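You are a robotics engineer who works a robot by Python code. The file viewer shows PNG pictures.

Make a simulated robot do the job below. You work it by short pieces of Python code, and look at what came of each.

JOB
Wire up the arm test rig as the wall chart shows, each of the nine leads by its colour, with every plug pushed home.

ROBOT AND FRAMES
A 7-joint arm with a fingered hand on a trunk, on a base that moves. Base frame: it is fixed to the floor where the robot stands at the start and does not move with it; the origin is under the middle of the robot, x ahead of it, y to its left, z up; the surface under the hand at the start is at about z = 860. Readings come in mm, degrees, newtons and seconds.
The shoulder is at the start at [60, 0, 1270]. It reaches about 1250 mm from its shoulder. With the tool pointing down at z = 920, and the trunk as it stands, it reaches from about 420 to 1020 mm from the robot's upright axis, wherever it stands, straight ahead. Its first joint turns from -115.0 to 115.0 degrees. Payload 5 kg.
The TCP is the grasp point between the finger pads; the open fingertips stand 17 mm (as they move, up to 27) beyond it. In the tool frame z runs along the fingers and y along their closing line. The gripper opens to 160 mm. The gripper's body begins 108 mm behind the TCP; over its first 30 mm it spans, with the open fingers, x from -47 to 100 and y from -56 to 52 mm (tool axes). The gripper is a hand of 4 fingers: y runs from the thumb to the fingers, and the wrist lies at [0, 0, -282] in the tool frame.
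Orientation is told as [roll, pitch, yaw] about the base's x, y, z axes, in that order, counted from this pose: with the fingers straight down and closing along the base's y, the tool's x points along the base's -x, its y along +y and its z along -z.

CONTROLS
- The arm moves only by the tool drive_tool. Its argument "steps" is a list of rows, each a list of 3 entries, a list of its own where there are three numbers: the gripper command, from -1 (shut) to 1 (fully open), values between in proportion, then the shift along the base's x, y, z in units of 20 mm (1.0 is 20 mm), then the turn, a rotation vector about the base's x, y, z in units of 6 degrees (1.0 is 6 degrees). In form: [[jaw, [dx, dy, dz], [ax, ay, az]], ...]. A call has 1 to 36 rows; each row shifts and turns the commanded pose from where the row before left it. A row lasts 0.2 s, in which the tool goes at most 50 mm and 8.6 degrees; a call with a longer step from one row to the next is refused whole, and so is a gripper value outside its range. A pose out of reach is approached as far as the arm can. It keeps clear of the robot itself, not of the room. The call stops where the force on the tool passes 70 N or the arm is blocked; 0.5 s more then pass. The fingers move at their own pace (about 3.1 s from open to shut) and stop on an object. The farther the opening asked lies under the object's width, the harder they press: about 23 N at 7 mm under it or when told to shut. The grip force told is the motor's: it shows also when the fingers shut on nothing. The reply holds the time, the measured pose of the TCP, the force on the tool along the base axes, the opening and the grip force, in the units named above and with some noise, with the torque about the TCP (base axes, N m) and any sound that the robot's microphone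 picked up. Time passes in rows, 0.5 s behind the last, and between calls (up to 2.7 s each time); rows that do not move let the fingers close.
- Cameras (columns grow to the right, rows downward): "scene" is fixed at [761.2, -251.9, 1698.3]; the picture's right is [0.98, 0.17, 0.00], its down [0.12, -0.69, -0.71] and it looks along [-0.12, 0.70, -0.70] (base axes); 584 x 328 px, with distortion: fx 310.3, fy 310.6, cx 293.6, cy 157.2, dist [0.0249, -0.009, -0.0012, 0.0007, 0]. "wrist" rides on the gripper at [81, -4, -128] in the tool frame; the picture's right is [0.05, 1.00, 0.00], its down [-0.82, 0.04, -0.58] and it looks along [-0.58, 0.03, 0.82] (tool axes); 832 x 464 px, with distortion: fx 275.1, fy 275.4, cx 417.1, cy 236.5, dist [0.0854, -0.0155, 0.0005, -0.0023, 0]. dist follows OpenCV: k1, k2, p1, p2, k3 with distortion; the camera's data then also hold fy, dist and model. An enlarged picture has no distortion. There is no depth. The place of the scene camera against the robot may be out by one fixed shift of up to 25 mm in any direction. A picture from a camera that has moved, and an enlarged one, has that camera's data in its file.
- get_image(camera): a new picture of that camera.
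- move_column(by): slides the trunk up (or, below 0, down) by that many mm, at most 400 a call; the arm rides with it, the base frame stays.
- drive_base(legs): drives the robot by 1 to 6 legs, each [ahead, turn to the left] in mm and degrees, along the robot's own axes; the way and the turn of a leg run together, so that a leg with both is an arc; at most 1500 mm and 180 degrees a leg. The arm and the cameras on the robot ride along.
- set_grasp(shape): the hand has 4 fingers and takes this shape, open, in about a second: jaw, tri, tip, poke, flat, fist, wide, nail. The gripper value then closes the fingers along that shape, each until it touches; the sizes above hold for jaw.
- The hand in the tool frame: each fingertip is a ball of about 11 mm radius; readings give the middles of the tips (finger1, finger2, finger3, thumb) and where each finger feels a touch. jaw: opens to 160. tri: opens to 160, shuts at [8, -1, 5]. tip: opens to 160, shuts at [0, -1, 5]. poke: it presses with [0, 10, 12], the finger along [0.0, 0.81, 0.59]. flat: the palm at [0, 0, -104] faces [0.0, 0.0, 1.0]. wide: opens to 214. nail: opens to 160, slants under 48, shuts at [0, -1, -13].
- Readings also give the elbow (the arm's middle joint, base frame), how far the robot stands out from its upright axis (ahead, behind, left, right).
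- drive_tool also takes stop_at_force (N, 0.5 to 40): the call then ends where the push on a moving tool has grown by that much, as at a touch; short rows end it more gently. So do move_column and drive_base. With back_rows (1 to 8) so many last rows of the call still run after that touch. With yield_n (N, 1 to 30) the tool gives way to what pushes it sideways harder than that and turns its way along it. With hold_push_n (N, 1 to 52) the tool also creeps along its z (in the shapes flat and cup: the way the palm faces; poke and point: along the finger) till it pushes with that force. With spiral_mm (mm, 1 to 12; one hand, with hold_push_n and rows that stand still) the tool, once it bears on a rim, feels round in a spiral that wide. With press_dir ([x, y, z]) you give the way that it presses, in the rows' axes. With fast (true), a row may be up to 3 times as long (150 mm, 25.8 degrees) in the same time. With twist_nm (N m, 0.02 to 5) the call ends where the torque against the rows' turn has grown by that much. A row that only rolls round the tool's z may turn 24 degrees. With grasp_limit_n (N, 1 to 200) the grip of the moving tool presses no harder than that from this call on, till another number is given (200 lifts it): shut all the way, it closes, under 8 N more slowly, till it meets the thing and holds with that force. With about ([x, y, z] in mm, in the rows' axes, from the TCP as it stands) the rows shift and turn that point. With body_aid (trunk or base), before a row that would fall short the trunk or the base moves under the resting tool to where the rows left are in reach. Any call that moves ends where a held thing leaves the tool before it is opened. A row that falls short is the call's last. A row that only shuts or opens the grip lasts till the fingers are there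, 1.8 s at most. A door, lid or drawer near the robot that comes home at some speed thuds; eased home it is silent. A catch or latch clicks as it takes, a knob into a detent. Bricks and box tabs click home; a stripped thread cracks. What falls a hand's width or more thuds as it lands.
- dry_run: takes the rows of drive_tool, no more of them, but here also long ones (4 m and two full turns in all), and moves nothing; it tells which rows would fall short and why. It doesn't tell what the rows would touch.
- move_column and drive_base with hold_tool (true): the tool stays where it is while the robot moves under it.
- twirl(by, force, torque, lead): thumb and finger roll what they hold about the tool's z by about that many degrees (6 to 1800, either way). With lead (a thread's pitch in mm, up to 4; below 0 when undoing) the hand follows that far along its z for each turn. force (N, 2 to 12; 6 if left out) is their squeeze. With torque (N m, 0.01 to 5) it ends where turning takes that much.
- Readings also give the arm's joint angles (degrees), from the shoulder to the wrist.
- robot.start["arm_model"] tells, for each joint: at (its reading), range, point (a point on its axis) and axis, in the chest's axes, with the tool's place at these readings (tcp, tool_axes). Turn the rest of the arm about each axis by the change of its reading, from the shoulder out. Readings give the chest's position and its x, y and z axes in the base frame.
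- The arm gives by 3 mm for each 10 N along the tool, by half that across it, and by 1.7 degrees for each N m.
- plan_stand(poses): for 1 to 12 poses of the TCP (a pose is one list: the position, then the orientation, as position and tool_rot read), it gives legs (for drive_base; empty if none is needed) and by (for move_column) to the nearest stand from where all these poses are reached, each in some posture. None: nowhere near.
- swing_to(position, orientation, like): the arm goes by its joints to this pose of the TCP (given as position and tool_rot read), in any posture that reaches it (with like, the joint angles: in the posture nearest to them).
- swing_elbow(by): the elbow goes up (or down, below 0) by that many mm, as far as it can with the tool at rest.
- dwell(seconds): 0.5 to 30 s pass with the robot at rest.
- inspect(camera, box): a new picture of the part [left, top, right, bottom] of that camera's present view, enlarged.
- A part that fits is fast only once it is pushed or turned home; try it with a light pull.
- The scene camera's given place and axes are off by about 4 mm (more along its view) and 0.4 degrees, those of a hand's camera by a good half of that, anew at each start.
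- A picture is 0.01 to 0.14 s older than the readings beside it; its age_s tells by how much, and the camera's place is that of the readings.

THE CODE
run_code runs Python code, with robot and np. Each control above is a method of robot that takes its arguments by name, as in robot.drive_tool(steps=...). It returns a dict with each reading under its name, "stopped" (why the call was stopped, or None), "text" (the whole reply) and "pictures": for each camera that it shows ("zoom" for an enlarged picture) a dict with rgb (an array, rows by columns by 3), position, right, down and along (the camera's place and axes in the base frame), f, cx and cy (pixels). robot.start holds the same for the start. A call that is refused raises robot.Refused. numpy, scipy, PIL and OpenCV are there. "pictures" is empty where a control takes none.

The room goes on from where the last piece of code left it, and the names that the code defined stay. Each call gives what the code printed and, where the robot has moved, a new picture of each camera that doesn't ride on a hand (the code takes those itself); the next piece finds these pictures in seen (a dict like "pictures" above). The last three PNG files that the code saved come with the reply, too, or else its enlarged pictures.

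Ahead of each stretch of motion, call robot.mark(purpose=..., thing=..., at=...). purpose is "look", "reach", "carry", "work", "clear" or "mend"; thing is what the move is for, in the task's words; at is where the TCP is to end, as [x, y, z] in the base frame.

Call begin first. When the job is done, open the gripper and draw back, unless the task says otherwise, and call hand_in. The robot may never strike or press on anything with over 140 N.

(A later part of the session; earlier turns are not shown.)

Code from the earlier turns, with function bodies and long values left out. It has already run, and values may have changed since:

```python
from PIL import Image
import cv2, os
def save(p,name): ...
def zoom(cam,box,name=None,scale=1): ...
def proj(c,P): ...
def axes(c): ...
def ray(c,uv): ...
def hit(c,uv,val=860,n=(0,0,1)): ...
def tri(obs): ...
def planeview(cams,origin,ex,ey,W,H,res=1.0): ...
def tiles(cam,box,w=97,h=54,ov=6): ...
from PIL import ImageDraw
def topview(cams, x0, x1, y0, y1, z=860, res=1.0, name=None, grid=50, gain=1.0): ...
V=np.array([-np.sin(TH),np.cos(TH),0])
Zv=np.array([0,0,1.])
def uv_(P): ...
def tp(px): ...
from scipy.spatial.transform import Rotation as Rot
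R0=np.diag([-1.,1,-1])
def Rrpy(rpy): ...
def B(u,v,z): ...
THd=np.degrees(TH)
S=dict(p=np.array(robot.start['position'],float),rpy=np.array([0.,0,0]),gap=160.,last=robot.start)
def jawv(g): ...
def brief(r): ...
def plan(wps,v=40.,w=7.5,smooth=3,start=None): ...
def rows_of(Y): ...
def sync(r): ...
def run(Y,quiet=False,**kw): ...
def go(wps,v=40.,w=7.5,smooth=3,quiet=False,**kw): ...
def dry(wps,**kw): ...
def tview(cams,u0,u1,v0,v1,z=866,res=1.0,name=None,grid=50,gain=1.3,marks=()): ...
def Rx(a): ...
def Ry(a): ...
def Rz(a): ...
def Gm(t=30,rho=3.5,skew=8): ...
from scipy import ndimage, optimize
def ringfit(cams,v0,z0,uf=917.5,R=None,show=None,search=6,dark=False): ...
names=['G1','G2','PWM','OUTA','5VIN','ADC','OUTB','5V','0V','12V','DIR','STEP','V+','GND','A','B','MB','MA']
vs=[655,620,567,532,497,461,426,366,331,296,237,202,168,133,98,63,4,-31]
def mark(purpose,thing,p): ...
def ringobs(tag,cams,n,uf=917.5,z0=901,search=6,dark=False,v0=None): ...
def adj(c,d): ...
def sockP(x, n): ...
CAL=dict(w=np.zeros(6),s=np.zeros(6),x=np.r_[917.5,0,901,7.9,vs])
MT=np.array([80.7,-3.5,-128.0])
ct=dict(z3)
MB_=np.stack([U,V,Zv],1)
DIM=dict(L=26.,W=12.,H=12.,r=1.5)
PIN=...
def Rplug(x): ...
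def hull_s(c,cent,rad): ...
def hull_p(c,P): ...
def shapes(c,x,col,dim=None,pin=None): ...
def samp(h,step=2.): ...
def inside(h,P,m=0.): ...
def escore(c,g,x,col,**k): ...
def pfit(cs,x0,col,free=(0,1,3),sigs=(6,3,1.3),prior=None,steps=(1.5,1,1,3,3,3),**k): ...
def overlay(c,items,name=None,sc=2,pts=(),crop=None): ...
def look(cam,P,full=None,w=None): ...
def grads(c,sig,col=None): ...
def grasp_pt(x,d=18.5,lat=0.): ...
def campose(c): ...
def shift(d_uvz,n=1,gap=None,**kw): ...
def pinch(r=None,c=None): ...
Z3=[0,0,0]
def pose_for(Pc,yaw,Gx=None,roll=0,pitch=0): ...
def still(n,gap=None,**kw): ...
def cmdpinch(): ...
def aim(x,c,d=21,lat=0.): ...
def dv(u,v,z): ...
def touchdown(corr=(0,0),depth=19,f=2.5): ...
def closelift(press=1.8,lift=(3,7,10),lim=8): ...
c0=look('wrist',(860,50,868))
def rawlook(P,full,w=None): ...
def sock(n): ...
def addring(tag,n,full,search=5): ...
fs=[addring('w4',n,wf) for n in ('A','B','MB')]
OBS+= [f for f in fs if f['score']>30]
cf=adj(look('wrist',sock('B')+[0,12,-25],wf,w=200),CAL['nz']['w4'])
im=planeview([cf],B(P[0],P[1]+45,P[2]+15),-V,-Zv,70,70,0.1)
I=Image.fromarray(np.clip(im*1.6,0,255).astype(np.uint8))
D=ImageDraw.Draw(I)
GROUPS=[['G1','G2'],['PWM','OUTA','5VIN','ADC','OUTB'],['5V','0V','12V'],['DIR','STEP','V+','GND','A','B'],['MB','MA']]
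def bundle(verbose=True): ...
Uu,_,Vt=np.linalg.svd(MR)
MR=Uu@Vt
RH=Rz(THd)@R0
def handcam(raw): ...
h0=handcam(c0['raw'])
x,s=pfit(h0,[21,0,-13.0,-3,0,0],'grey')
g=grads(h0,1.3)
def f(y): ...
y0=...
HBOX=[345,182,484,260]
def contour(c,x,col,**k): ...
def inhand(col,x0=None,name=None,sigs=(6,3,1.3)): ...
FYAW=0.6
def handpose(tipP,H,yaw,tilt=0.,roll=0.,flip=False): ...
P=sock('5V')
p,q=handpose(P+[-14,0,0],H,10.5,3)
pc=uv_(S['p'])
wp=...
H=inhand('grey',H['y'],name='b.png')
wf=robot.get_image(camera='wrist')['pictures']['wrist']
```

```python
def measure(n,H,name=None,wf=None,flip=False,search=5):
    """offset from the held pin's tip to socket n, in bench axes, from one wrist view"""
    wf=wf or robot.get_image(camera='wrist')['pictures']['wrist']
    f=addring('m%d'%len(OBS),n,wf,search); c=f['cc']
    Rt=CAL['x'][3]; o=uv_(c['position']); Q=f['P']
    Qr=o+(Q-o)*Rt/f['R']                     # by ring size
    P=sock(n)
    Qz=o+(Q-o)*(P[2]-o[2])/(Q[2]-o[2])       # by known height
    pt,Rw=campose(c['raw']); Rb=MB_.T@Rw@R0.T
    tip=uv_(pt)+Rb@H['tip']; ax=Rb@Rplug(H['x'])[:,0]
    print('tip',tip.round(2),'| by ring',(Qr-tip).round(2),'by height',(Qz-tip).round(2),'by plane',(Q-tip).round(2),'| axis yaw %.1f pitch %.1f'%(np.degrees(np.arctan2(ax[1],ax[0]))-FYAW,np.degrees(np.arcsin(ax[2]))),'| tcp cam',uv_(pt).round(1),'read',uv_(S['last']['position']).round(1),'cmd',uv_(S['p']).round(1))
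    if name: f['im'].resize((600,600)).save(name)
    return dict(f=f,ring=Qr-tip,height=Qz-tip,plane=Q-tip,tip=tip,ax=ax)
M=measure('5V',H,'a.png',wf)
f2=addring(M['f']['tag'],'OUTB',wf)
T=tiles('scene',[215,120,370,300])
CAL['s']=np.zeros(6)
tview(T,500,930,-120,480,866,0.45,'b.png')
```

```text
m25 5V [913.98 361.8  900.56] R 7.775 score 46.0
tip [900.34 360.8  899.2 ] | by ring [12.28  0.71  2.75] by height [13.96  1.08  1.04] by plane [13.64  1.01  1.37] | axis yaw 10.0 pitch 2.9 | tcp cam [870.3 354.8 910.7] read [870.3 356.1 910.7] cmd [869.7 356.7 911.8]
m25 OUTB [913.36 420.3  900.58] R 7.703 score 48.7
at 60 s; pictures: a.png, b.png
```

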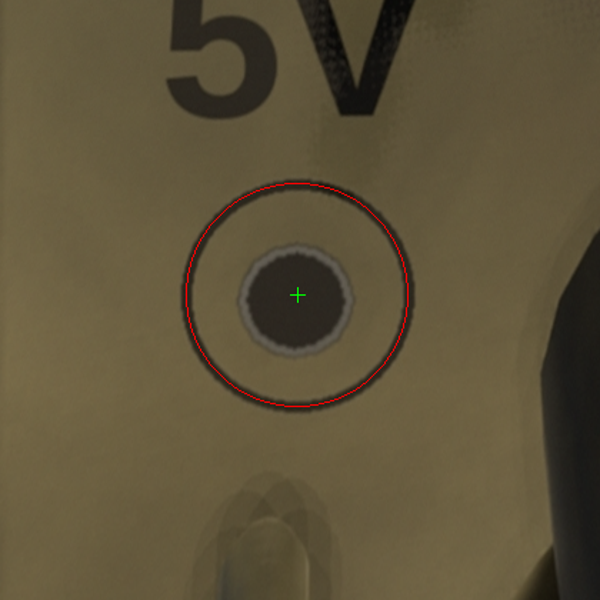

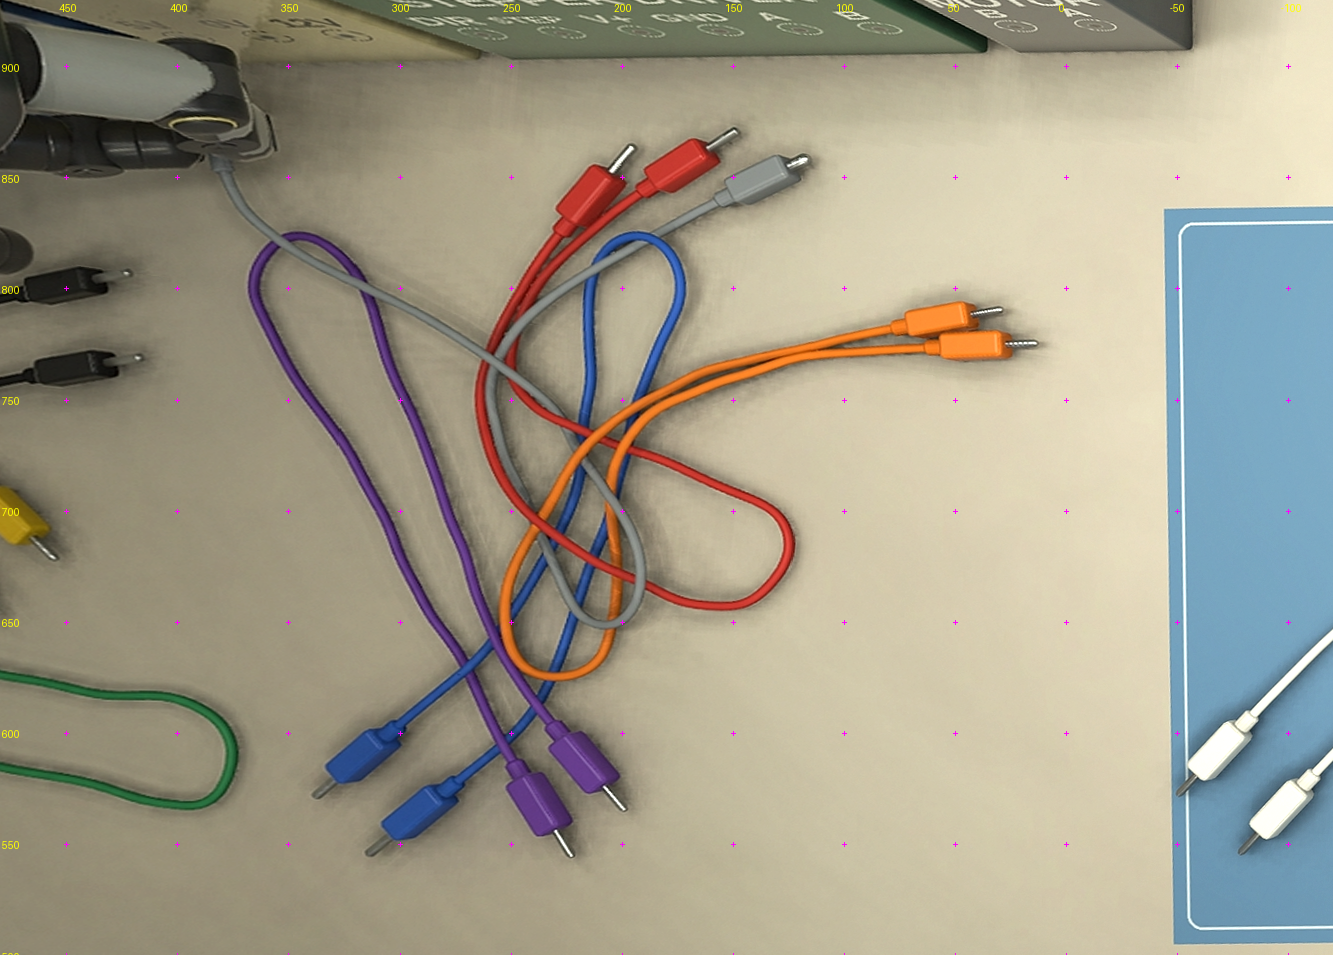

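```python
OBS+=[M['f'],f2]
mark('work','grey lead, first plug into SUPPLY 5V',S['p']+B(20,1,1))
off=(M['height']+M['plane'])/2
d=off-M['ax']*2.5/M['ax'][0]+[0,-0.3,-0.1]
r=go([(S['p']+B(*d),S['rpy'],0)],v=5,smooth=1,stop_at_force=3)
H=inhand('grey',H['y'])
M=measure('5V',H,'a.png')
zoom('wrist',[345,205,484,283],'b.png',1.3)
cs=look('scene',sock('5V')); Image.fromarray(cs['rgb']).resize((1168,654),Image.BICUBIC).save('c.png')
```

```text
stopped: None | uvz [881.9 355.1 911.3] | time=61.2 position=[757.0, 575.2, 911.3] tool_rot=[0.2, -3.1, 26.0] contact_force=[0.2, -0.8, -0.7] wrist_torque=[-0.05, 0.01, 0.04] finger_gap=8.8 grip_force=12.7 fingertips=[[29.8, 95.0, 4.6], [-0.4, 13.1, 5.3], [-30.4, 93.9, 4.7], [0.7, -15.9, 3.7]] joint angles=[-27.1, 58.5, 31.0, 51.6, -28.1, 72.8, -64.1]
   > touch: [-, [0.3, 6.0, 5.9], -, [-0.2, -5.5, 6.9]]
   > joints allow a turn about the tool's z of: [0.0, -120.0]
   err [ 1.4 -1.6 -1.5] rows 3
in hand: d 20.5 lat 0.29 yaw -0.2 pitch 0.2 score 0.41
m27 5V [913.98 362.1  901.79] R 7.67 score 30.9
tip [913.22 361.79 901.13] | by ring [1.07 0.38 0.31] by height [ 2.13  0.63 -0.89] by plane [0.75 0.31 0.66] | axis yaw 9.9 pitch 3.3 | tcp cam [883.1 355.9 912.4] read [881.9 355.1 911.3] cmd [881.  357.  912.8]
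at 61 s; pictures: scene, a.png, b.png, c.png
```

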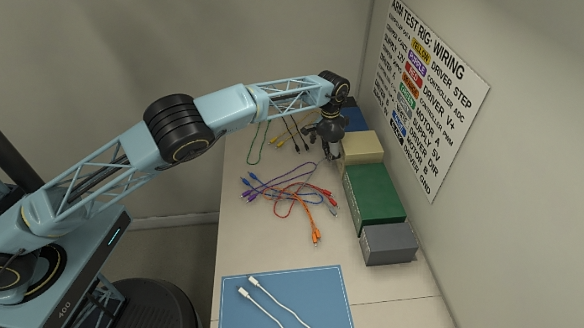

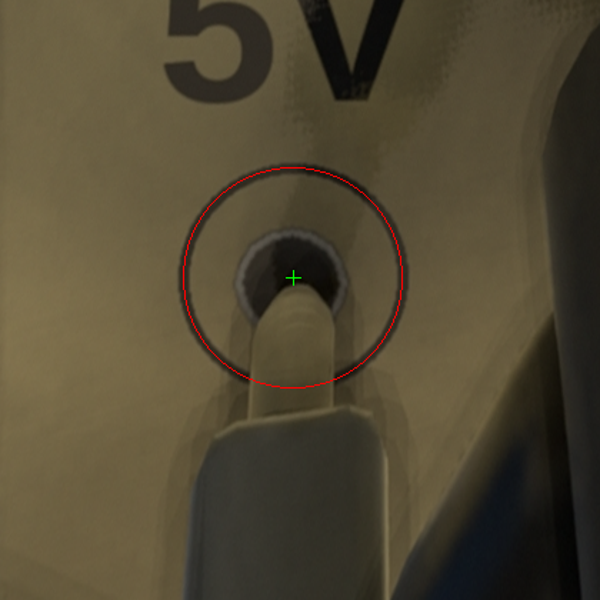

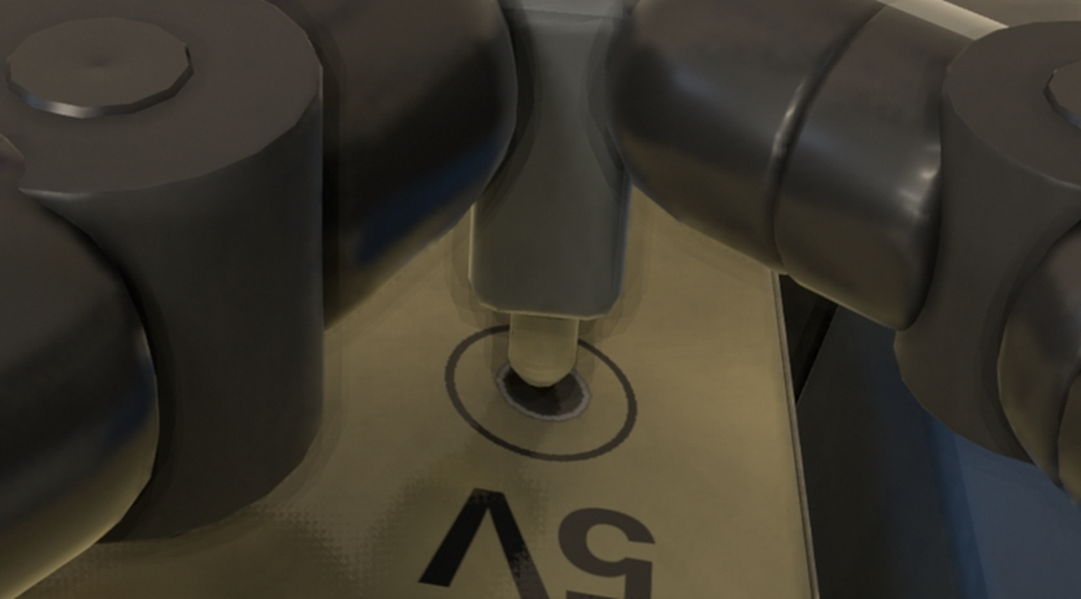

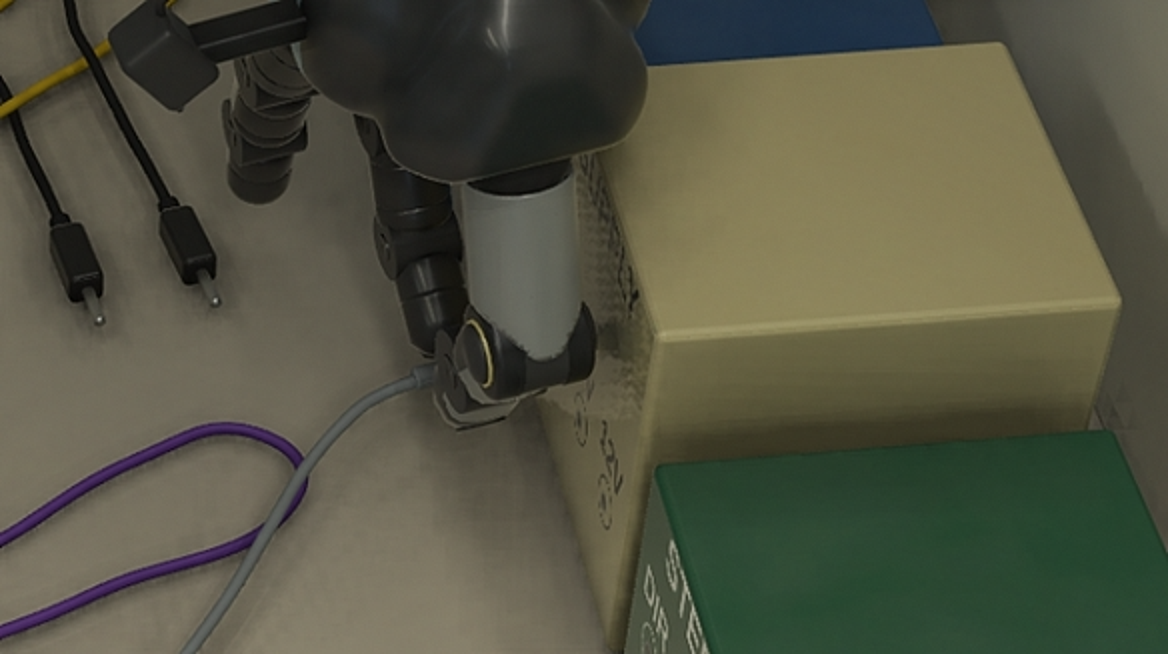

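```python
r=shift((9,0.9,0.2),n=6,gap=0,stop_at_force=6)
H=inhand('grey',H['y'])
zoom('wrist',[345,205,484,283],'b.png',1.3)
M=measure('5V',H,'a.png')
```

```text
stopped: stopped in row 5: the force on the tool changed by as much as was asked; the commanded pose now lies on the row's line, as far along as the tool got | uvz [884.2 357.7 911.8] | time=62.7 position=[758.5, 578.3, 911.8] tool_rot=[0.2, -3.1, 26.0] contact_force=[-2.5, -2.8, 1.4] wrist_torque=[-0.02, -0.01, -0.01] finger_gap=9.2 grip_force=12.8 fingertips=[[29.8, 95.0, 4.6], [-0.4, 13.1, 5.3], [-30.4, 93.9, 4.7], [0.7, -15.9, 3.7]] joint angles=[-27.4, 59.1, 30.9, 50.4, -28.2, 73.4, -64.3]
   > touch: [-, [0.2, 6.8, 5.4], -, [-0.1, -6.2, 7.6]]
   > joints allow a turn about the tool's z of: [20.0, -110.0]
   > stopped in row 5: the force on the tool changed by as much as was asked; the commanded pose now lies on the row's line, as far along as the tool got
   err [0. 0. 0.] rows 6
in hand: d 20.3 lat 0.17 yaw -1.9 pitch 1.6 score 0.40
m27 5V [913.98 361.84 899.32] R 7.752 score 25.2
tip [915.35 361.61 900.49] | by ring [-2.25  0.03 -0.15] by height [-2.15  0.05 -0.25] by plane [-1.37  0.23 -1.16] | axis yaw 8.2 pitch 4.6 | tcp cam [885.1 356.7 911.1] read [884.2 357.7 911.8] cmd [884.2 357.7 911.8]
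at 63 s; pictures: scene, b.png, a.png
```

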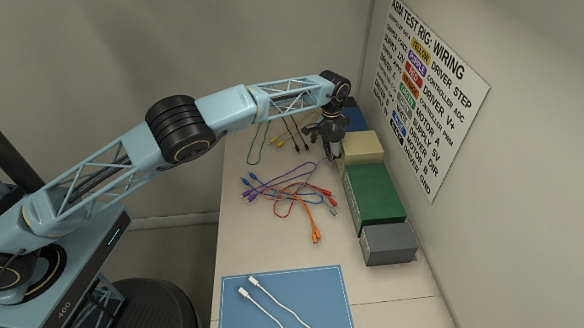

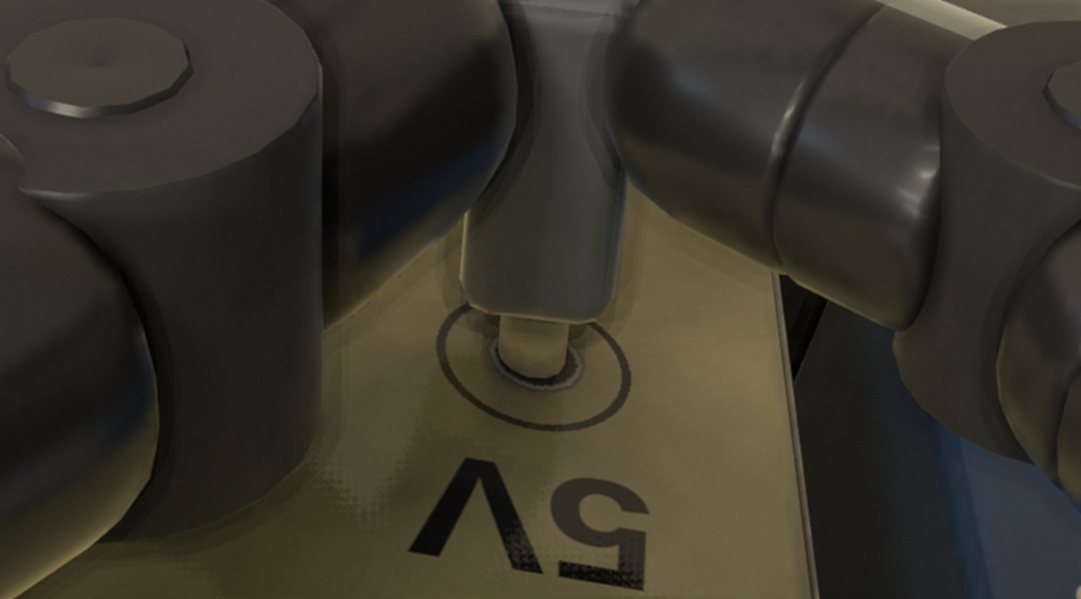

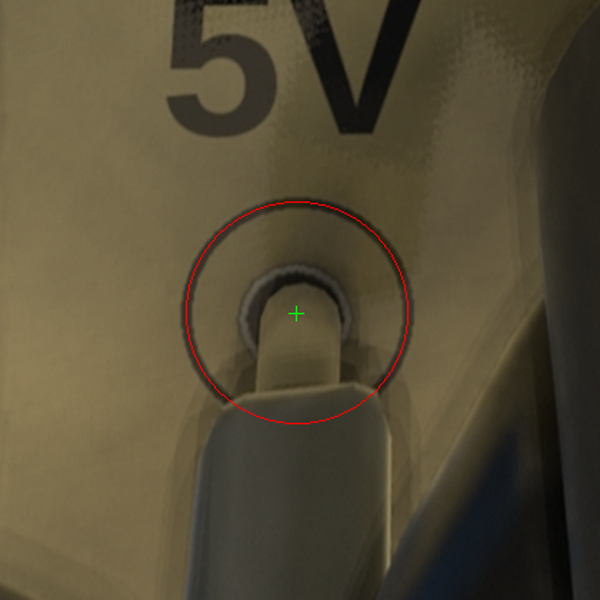

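```python
NRM=[float(a) for a in B(1,0.0105,0)]
def rep(r):
    S['last']=r; sync(r); brief(r)
    f=r.get('mean force',r['contact_force']); print('   force uvz',uv_(f).round(1),'now',uv_(r['contact_force']).round(1))
rows=[[-1,dv(0,0.7,0.3),Z3]]*5+[[-1,Z3,Z3]]*3
r=robot.drive_tool(steps=rows,hold_push_n=7,press_dir=NRM); rep(r)
H=inhand('grey',H['y'],name='c.png')
zoom('wrist',[345,205,484,283],'b.png',1.3)
M=measure('5V',H,'a.png')
```

```text
stopped: None | uvz [886.2 358.1 913.1] | time=64.4 position=[760.3, 579.3, 913.1] tool_rot=[0.1, -2.9, 26.0] contact_force=[-4.4, -5.4, 1.0] wrist_torque=[-0.06, 0.04, -0.04] finger_gap=9.2 grip_force=12.9 fingertips=[[29.8, 95.0, 4.6], [-0.4, 13.1, 5.3], [-30.4, 93.9, 4.7], [0.7, -15.9, 3.7]] joint angles=[-27.8, 59.5, 30.8, 49.3, -28.1, 74.1, -64.4]
   > mean force: [-4.19, -5.14, 0.02]
   > touch: [-, [1.5, 5.8, 6.0], -, [-0.9, -6.3, 6.9]]
   > joints allow a turn about the tool's z of: [10.0, -110.0]
   force uvz [-5.4 -3.9  0. ] now [-5.7 -4.   1. ]
in hand: d 21.2 lat -0.28 yaw -5.8 pitch 1.0 score 0.32
m27 5V [913.98 361.66 900.  ] R 7.714 score 20.6
tip [918.34 361.48 901.63] | by ring [-4.68  0.12 -1.25] by height [-4.56  0.14 -1.4 ] by plane [-4.36  0.18 -1.63] | axis yaw 4.3 pitch 3.9 | tcp cam [886.9 359.  912.5] read [886.2 358.1 913.1] cmd [886.2 358.1 913.1]
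at 64 s; pictures: scene, c.png, b.png, a.png
```

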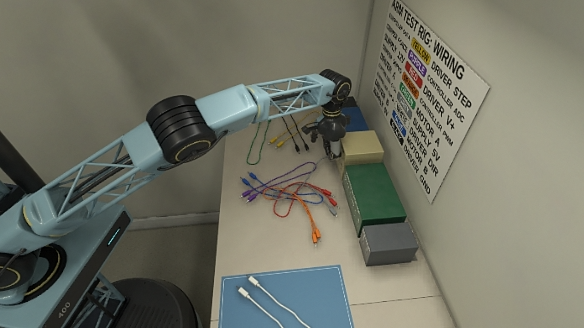

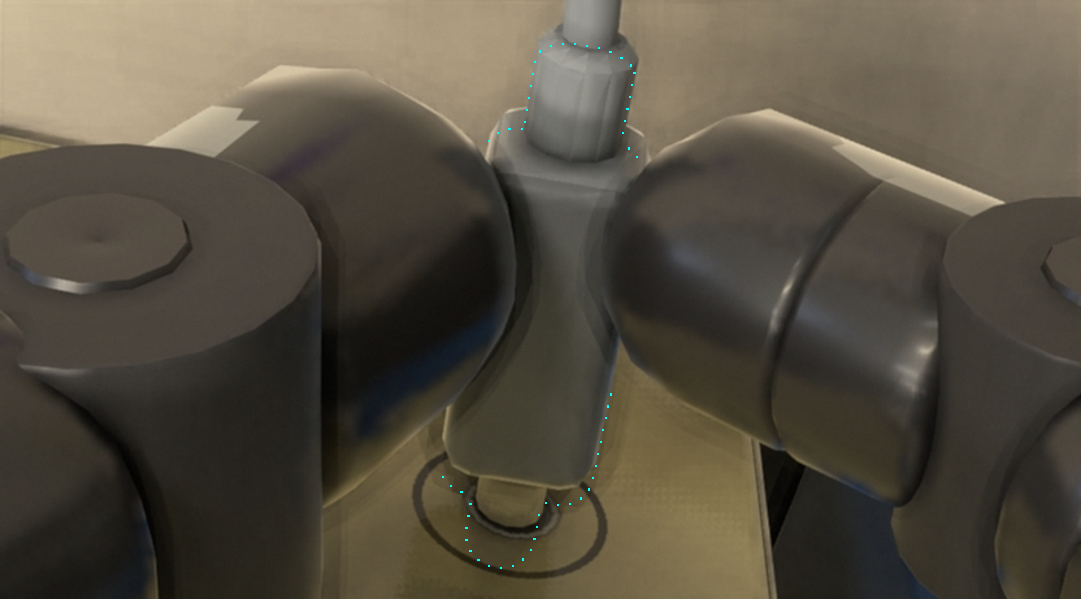

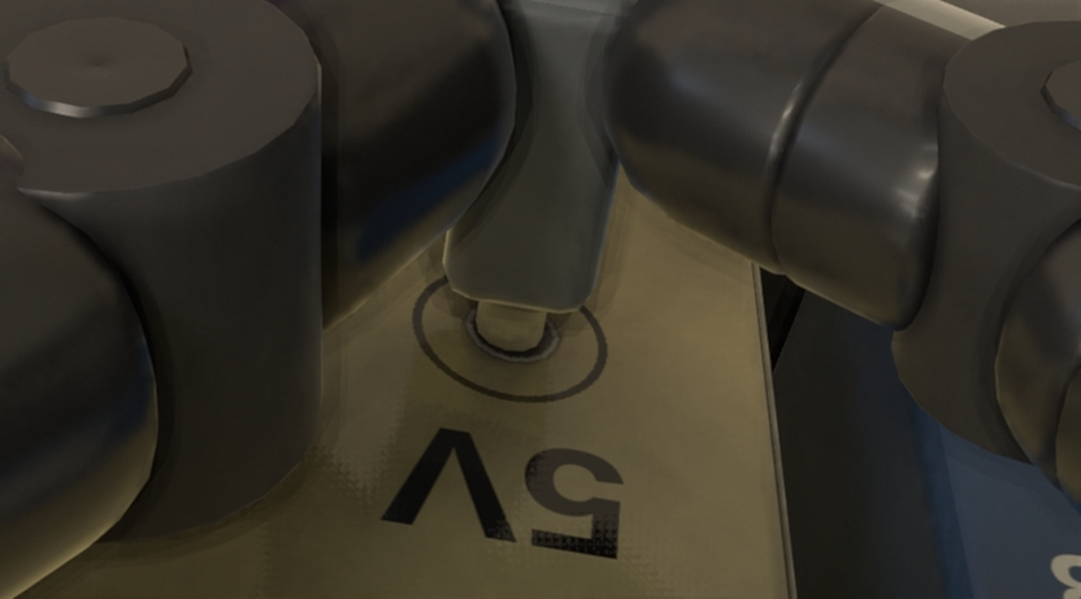

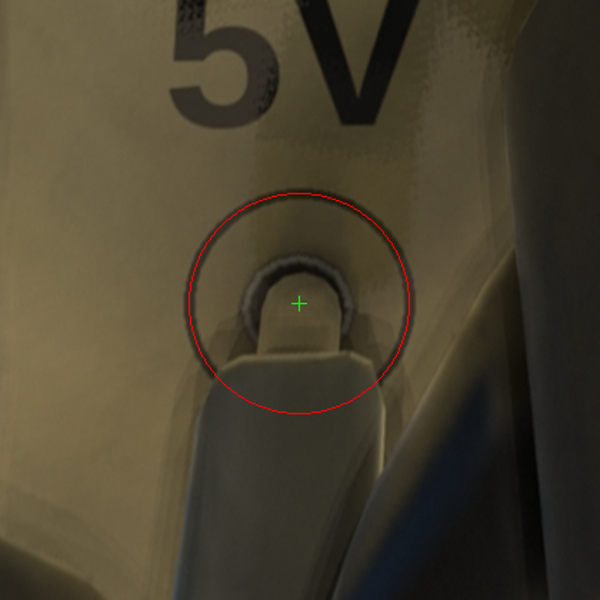

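```python
rows=[[-1,dv(0,0.5,0.2),Z3]]*4+[[-1,Z3,Z3]]*4
r=robot.drive_tool(steps=rows,hold_push_n=12,press_dir=NRM,grasp_limit_n=18); rep(r)
zoom('wrist',[345,190,484,268],'b.png',1.3)
wf=robot.get_image(camera='wrist')['pictures']['wrist']; save(wf,'w.png')
cs=look('scene',sock('5V')); Image.fromarray(cs['rgb']).resize((1168,654),Image.BICUBIC).save('c.png')
```

```text
stopped: None | uvz [888.9 361.2 915.6] | time=66.4 position=[762.1, 583.0, 915.6] tool_rot=[0.0, -2.9, 25.9] contact_force=[-8.7, -8.4, 1.1] wrist_torque=[-0.09, 0.09, -0.14] finger_gap=8.3 grip_force=18.3 fingertips=[[29.8, 95.0, 4.6], [-0.4, 13.1, 5.3], [-30.4, 93.9, 4.7], [0.7, -15.9, 3.7]] joint angles=[-28.2, 60.1, 30.8, 47.8, -28.1, 75.0, -64.6]
   > mean force: [-8.52, -7.79, 1.14]
   > touch: [-, [1.1, 5.1, 5.8], -, [-1.0, -7.8, 6.8]]
   > joints allow a turn about the tool's z of: [10.0, -110.0]
   force uvz [-10.3  -5.3   1.1] now [-10.6  -5.8   1.1]
at 66 s; pictures: scene, b.png, w.png, c.png
```

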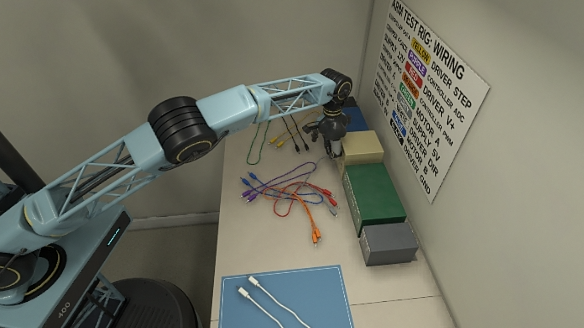

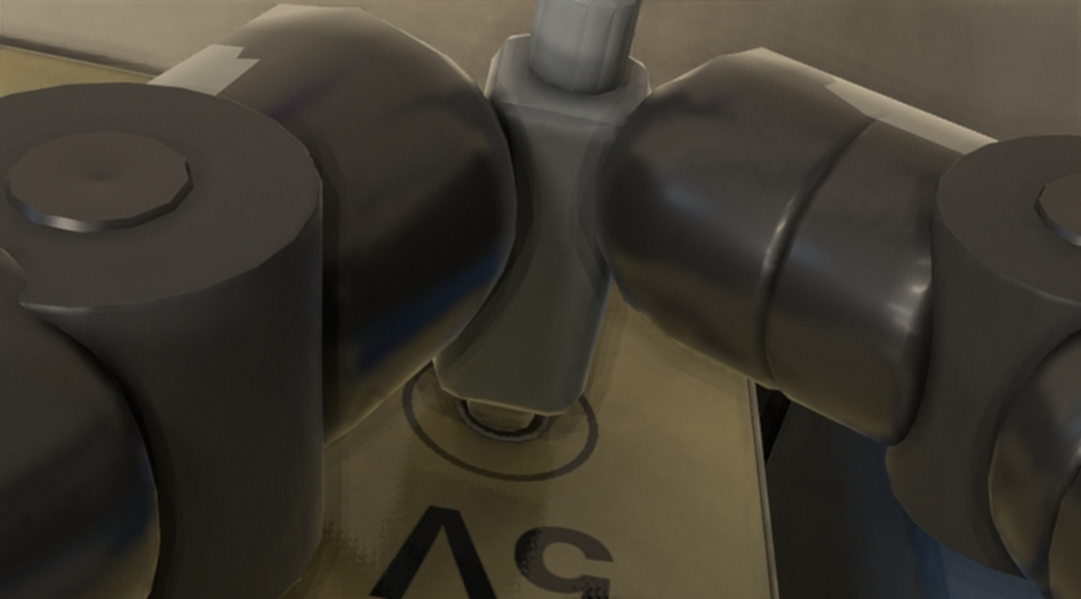

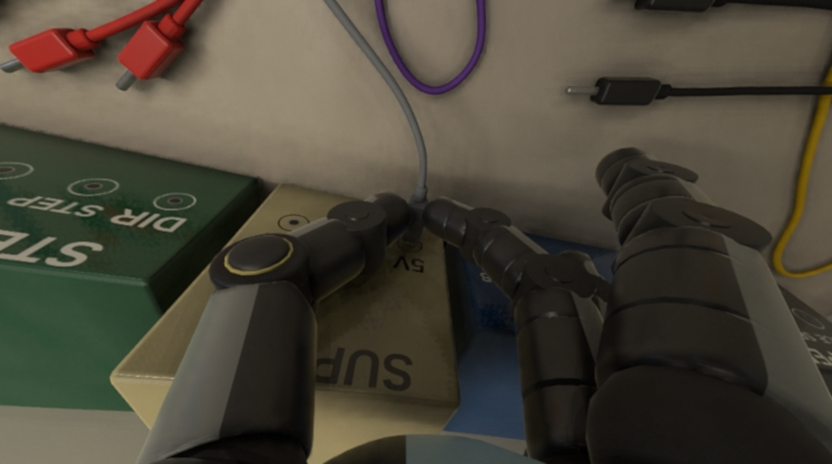

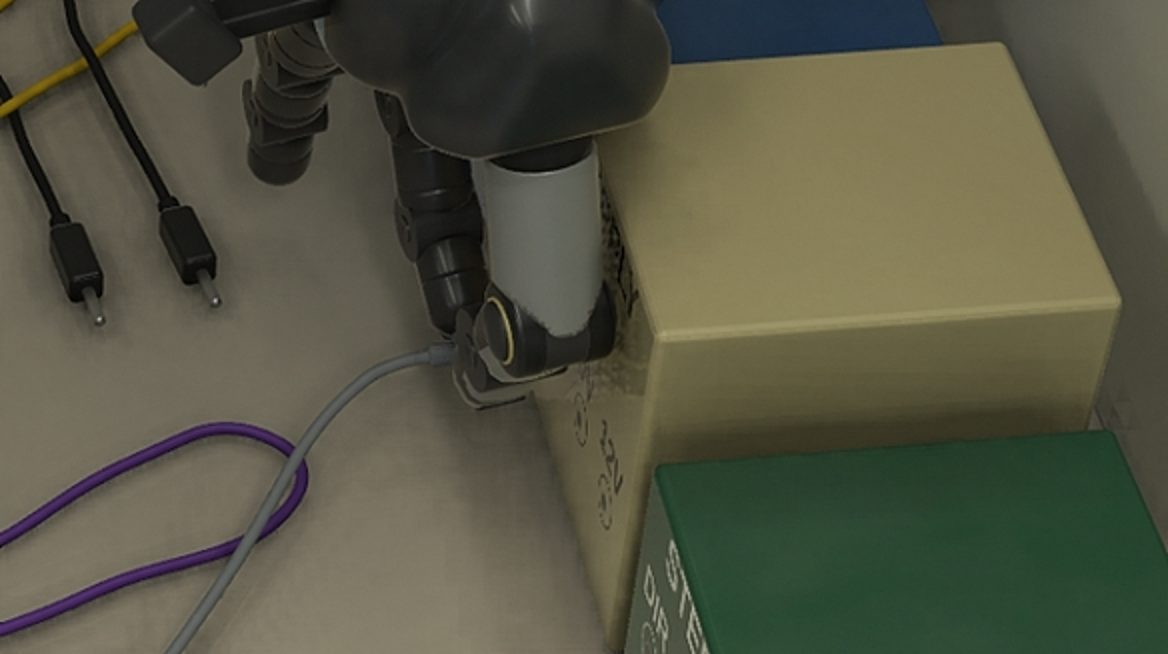

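```python
def pinchpose(Pc,yaw,tilt=0.,roll=0.,flip=False):
    return handpose(Pc,dict(tip=np.array([0,0,-4.9])),yaw,tilt,roll,flip)
P=sock('5V'); dlt=cmdpinch()-pinch()
p0=S['p']+B(-1.6,-0.8,-0.3)
p,q=pinchpose([P[0]-4-27.3-11,P[1]-0.5,P[2]+2.0],7,10)
mark('work','grey lead, first plug pushed home in SUPPLY 5V',p+B(9,0,0))
Y=np.vstack([np.r_[S['p'],S['rpy'],0],plan([(p,q,14)],v=6,w=4,smooth=2,start=(p0,S['rpy'],14))])
r=run(Y)
zoom('wrist',[345,182,484,260],'b.png',1.3)
cs=look('scene',sock('5V')); Image.fromarray(cs['rgb']).resize((1168,654),Image.BICUBIC).save('c.png')
```

```text
stopped: None | uvz [874.6 362.8 907.1] | time=68.0 position=[747.9, 580.7, 907.1] tool_rot=[0.2, -9.9, 23.2] contact_force=[0.5, -0.8, 0.2] wrist_torque=[0.05, -0.01, 0.01] finger_gap=14.3 grip_force=0.0 fingertips=[[29.8, 95.0, 4.6], [-0.1, 15.4, 4.9], [-30.4, 93.9, 4.7], [0.3, -19.5, 3.8]] joint angles=[-26.8, 53.3, 29.0, 62.8, -30.2, 60.8, -56.6]
   > joints allow a turn about the tool's z of: [0.0, -130.0]
   err [3.2 2.7 0. ] rows 6
at 68 s; pictures: scene, b.png, c.png
```

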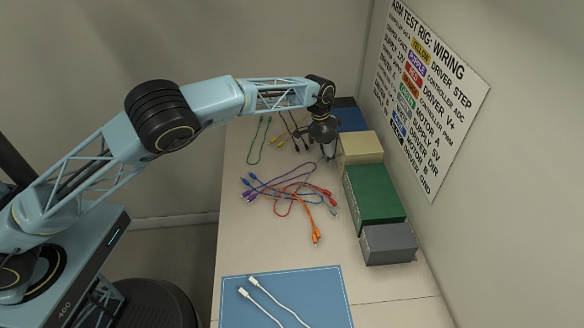

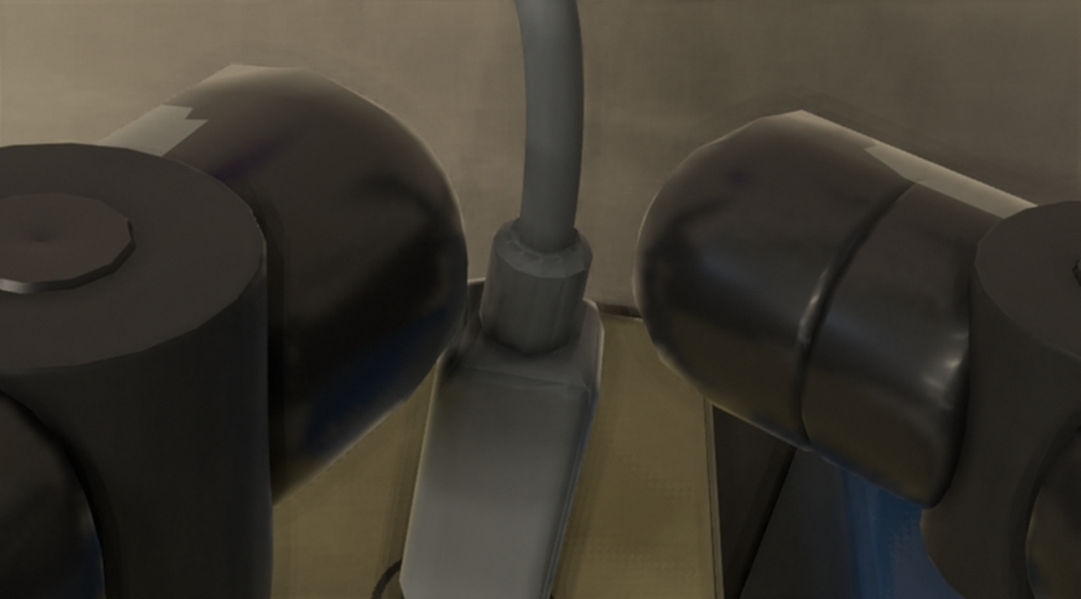

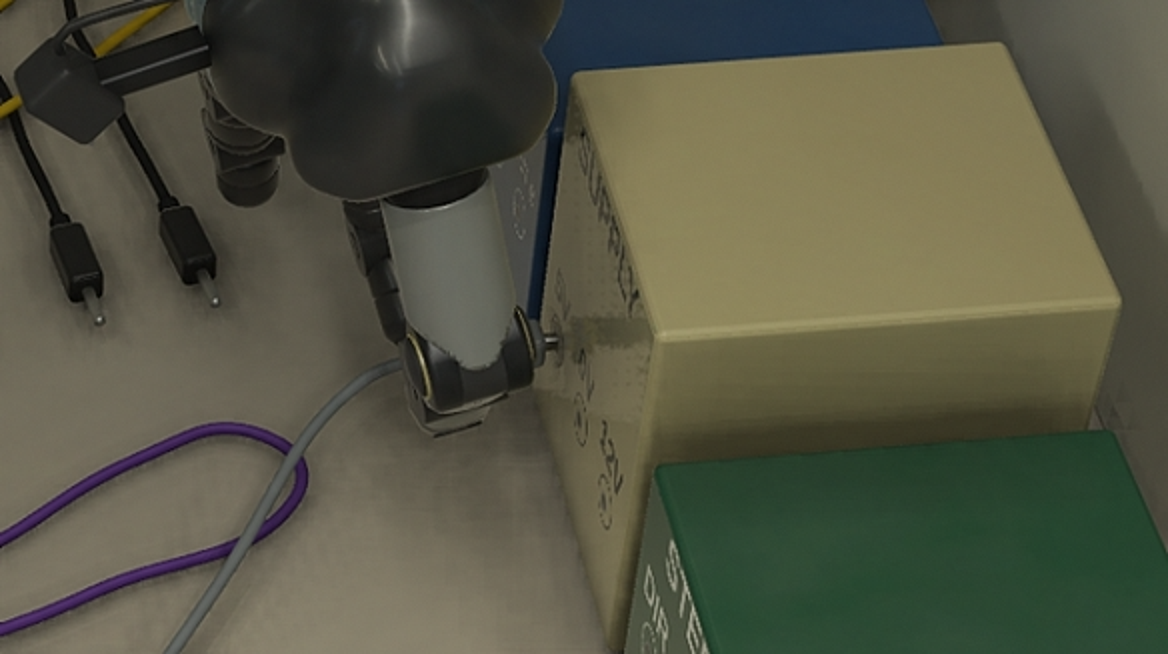

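```python
sync(S['last'])
r=robot.drive_tool(steps=[[jawv(12),dv(-2,-1.0,0),Z3],[-1,Z3,Z3],[-1,Z3,Z3]],grasp_limit_n=13); rep(r); S['gap']=0
zoom('wrist',[345,190,484,268],'a.png',1.3)
r=shift((10,0.1,0),n=8,gap=0,stop_at_force=18); print(uv_(r['contact_force']))
zoom('wrist',[345,190,484,268],'b.png',1.3)
cs=look('scene',sock('5V')); Image.fromarray(cs['rgb']).resize((1168,654),Image.BICUBIC).save('c.png')
```

```text
stopped: None | uvz [871.7 361.  905.3] | time=69.8 position=[745.6, 578.2, 905.3] tool_rot=[0.2, -9.9, 23.2] contact_force=[-0.6, -1.1, 0.4] wrist_torque=[0.0, -0.03, 0.0] finger_gap=5.0 grip_force=6.3 fingertips=[[30.1, 102.3, 1.2], [0.2, 8.8, 5.2], [-30.4, 101.8, -0.2], [0.1, -14.6, 4.2]] joint angles=[-26.7, 53.0, 29.0, 63.5, -30.2, 60.5, -56.4]
   > mean force: [-0.65, -1.05, 0.04]
   > touch: [-, -, -, [-8.7, -8.8, 3.8]]
   > joints allow a turn about the tool's z of: [0.0, -130.0]
   force uvz [-0.9 -0.8  0. ] now [-0.9 -0.9  0.4]
stopped: None | uvz [877.5 360.2 905.2] | time=71.7 position=[751.3, 579.0, 905.2] tool_rot=[0.2, -9.5, 23.2] contact_force=[-13.0, -5.3, 0.3] wrist_torque=[0.0, 0.08, -0.08] finger_gap=3.4 grip_force=13.1 fingertips=[[29.2, 95.1, 3.4], [0.2, 8.8, 5.2], [-30.2, 94.7, 4.7], [-0.6, -14.1, 4.2]] joint angles=[-26.8, 54.0, 29.0, 61.6, -30.0, 61.7, -57.2]
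   > touch: [-, [-8.8, 4.9, 6.2], -, [-6.4, -6.7, 3.7]]
   > joints allow a turn about the tool's z of: [0.0, -120.0]
   > heard: snap
   err [-3.9 -1.9 -0.1] rows 8
[-13.9377736   -1.68180467   0.3       ]
at 72 s; pictures: scene, a.png, b.png, c.png
```

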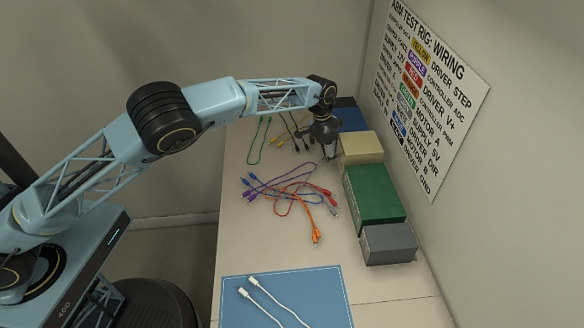

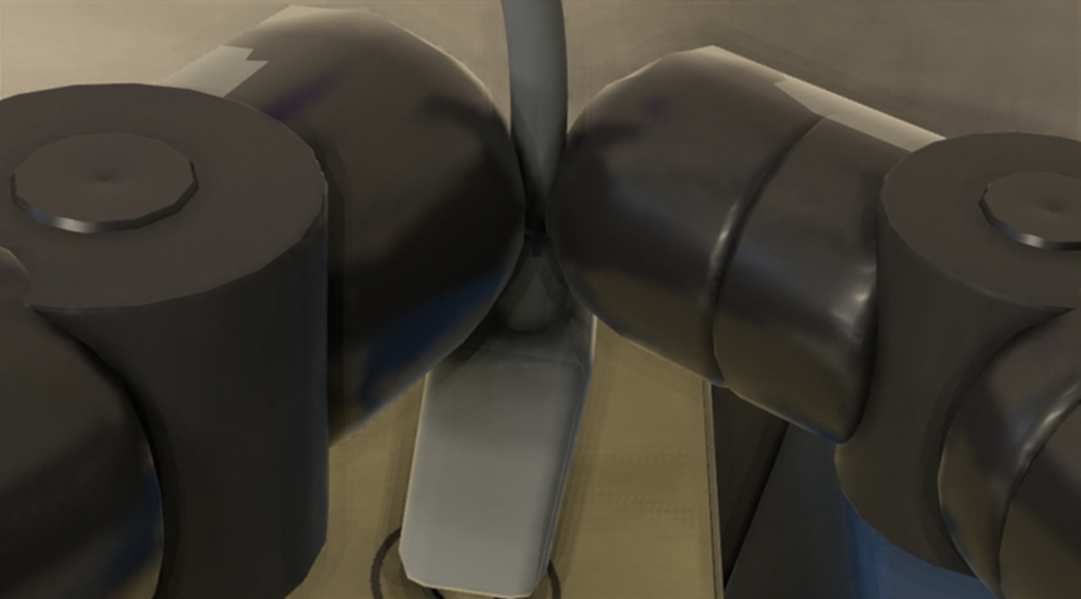

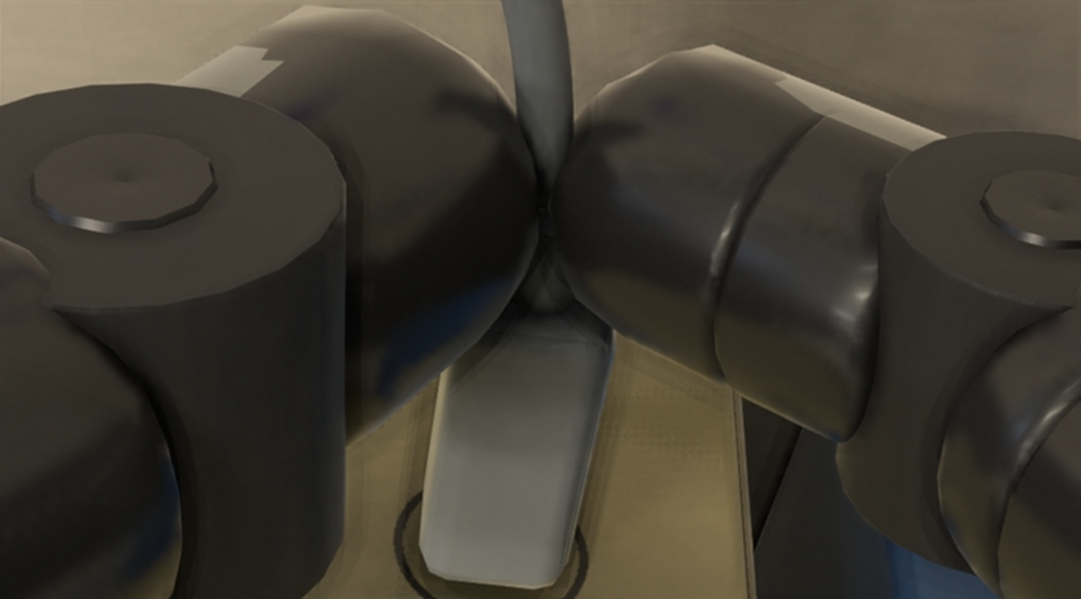

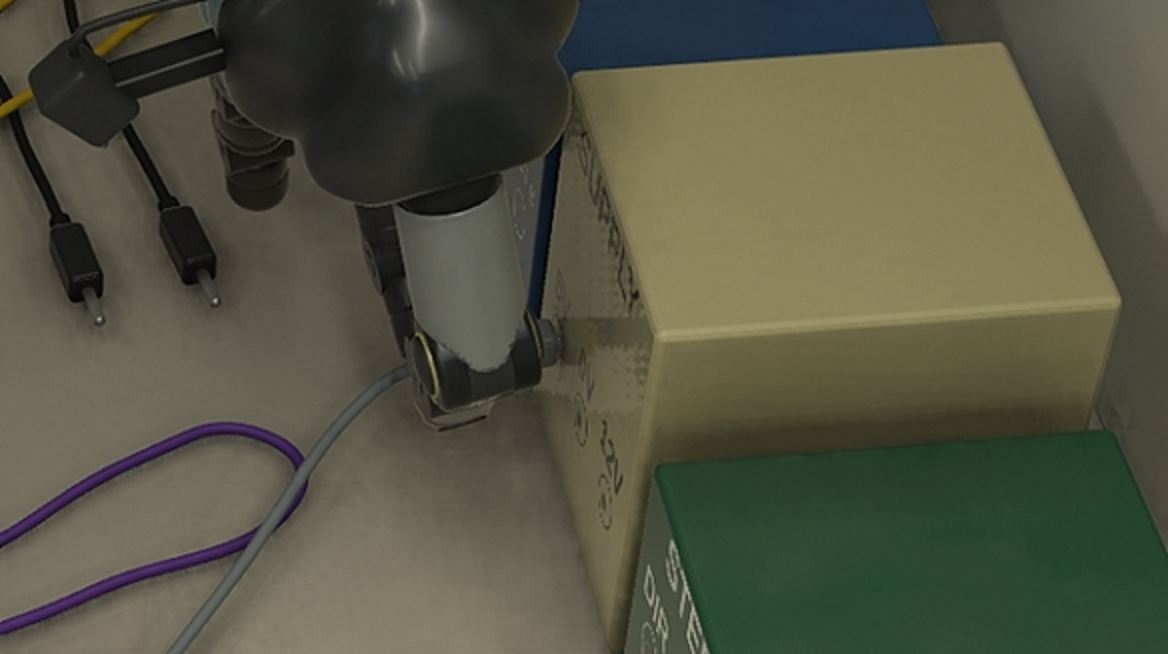

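```python
r=shift((-4.3,0,0),n=2,gap=0); print(uv_(r['contact_force']))
r=shift((-4,0,0),n=3,gap=0,stop_at_force=3); print(uv_(r['contact_force']))
zoom('wrist',[345,190,484,268],'b.png',1.3)
cs=look('scene',sock('5V')); Image.fromarray(cs['rgb']).resize((1168,654),Image.BICUBIC).save('c.png')
```

```text
stopped: None | uvz [875.8 361.2 905.6] | time=72.4 position=[749.4, 579.5, 905.6] tool_rot=[0.3, -9.9, 23.1] contact_force=[-2.2, -1.5, 1.7] wrist_torque=[-0.02, 0.01, -0.1] finger_gap=3.4 grip_force=13.0 fingertips=[[29.2, 95.1, 3.4], [0.2, 8.8, 5.2], [-30.2, 94.7, 4.7], [-0.6, -14.1, 4.2]] joint angles=[-26.7, 53.6, 29.0, 62.4, -30.1, 61.1, -56.8]
   > touch: [-, -, -, [-9.2, -6.9, 4.9]]
   > joints allow a turn about the tool's z of: [0.0, -130.0]
   err [-1.7 -0.3  0.3] rows 2
[-2.5178359  -0.86631542  1.7       ]
stopped: stopped in row 3: the force on the tool changed by as much as was asked; the commanded pose now lies on the row's line, as far along as the tool got | uvz [874.5 360.7 904.9] | time=73.8 position=[748.3, 578.7, 904.9] tool_rot=[0.2, -10.0, 23.2] contact_force=[0.1, 0.3, 1.2] wrist_torque=[-0.01, -0.04, -0.03] finger_gap=3.4 grip_force=13.1 fingertips=[[29.2, 95.1, 3.4], [0.2, 8.8, 5.2], [-30.2, 94.7, 4.7], [-0.6, -14.1, 4.2]] joint angles=[-26.6, 53.3, 28.9, 62.9, -30.1, 60.8, -56.8]
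   > touch: [-, -, -, [-9.7, -7.8, 5.4]]
   > joints allow a turn about the tool's z of: [0.0, -130.0]
   > stopped in row 3: the force on the tool changed by as much as was asked; the commanded pose now lies on the row's line, as far along as the tool got
   err [0. 0. 0.] rows 3
[0.17561766 0.26297992 1.2       ]
at 74 s; pictures: scene, b.png, c.png
```

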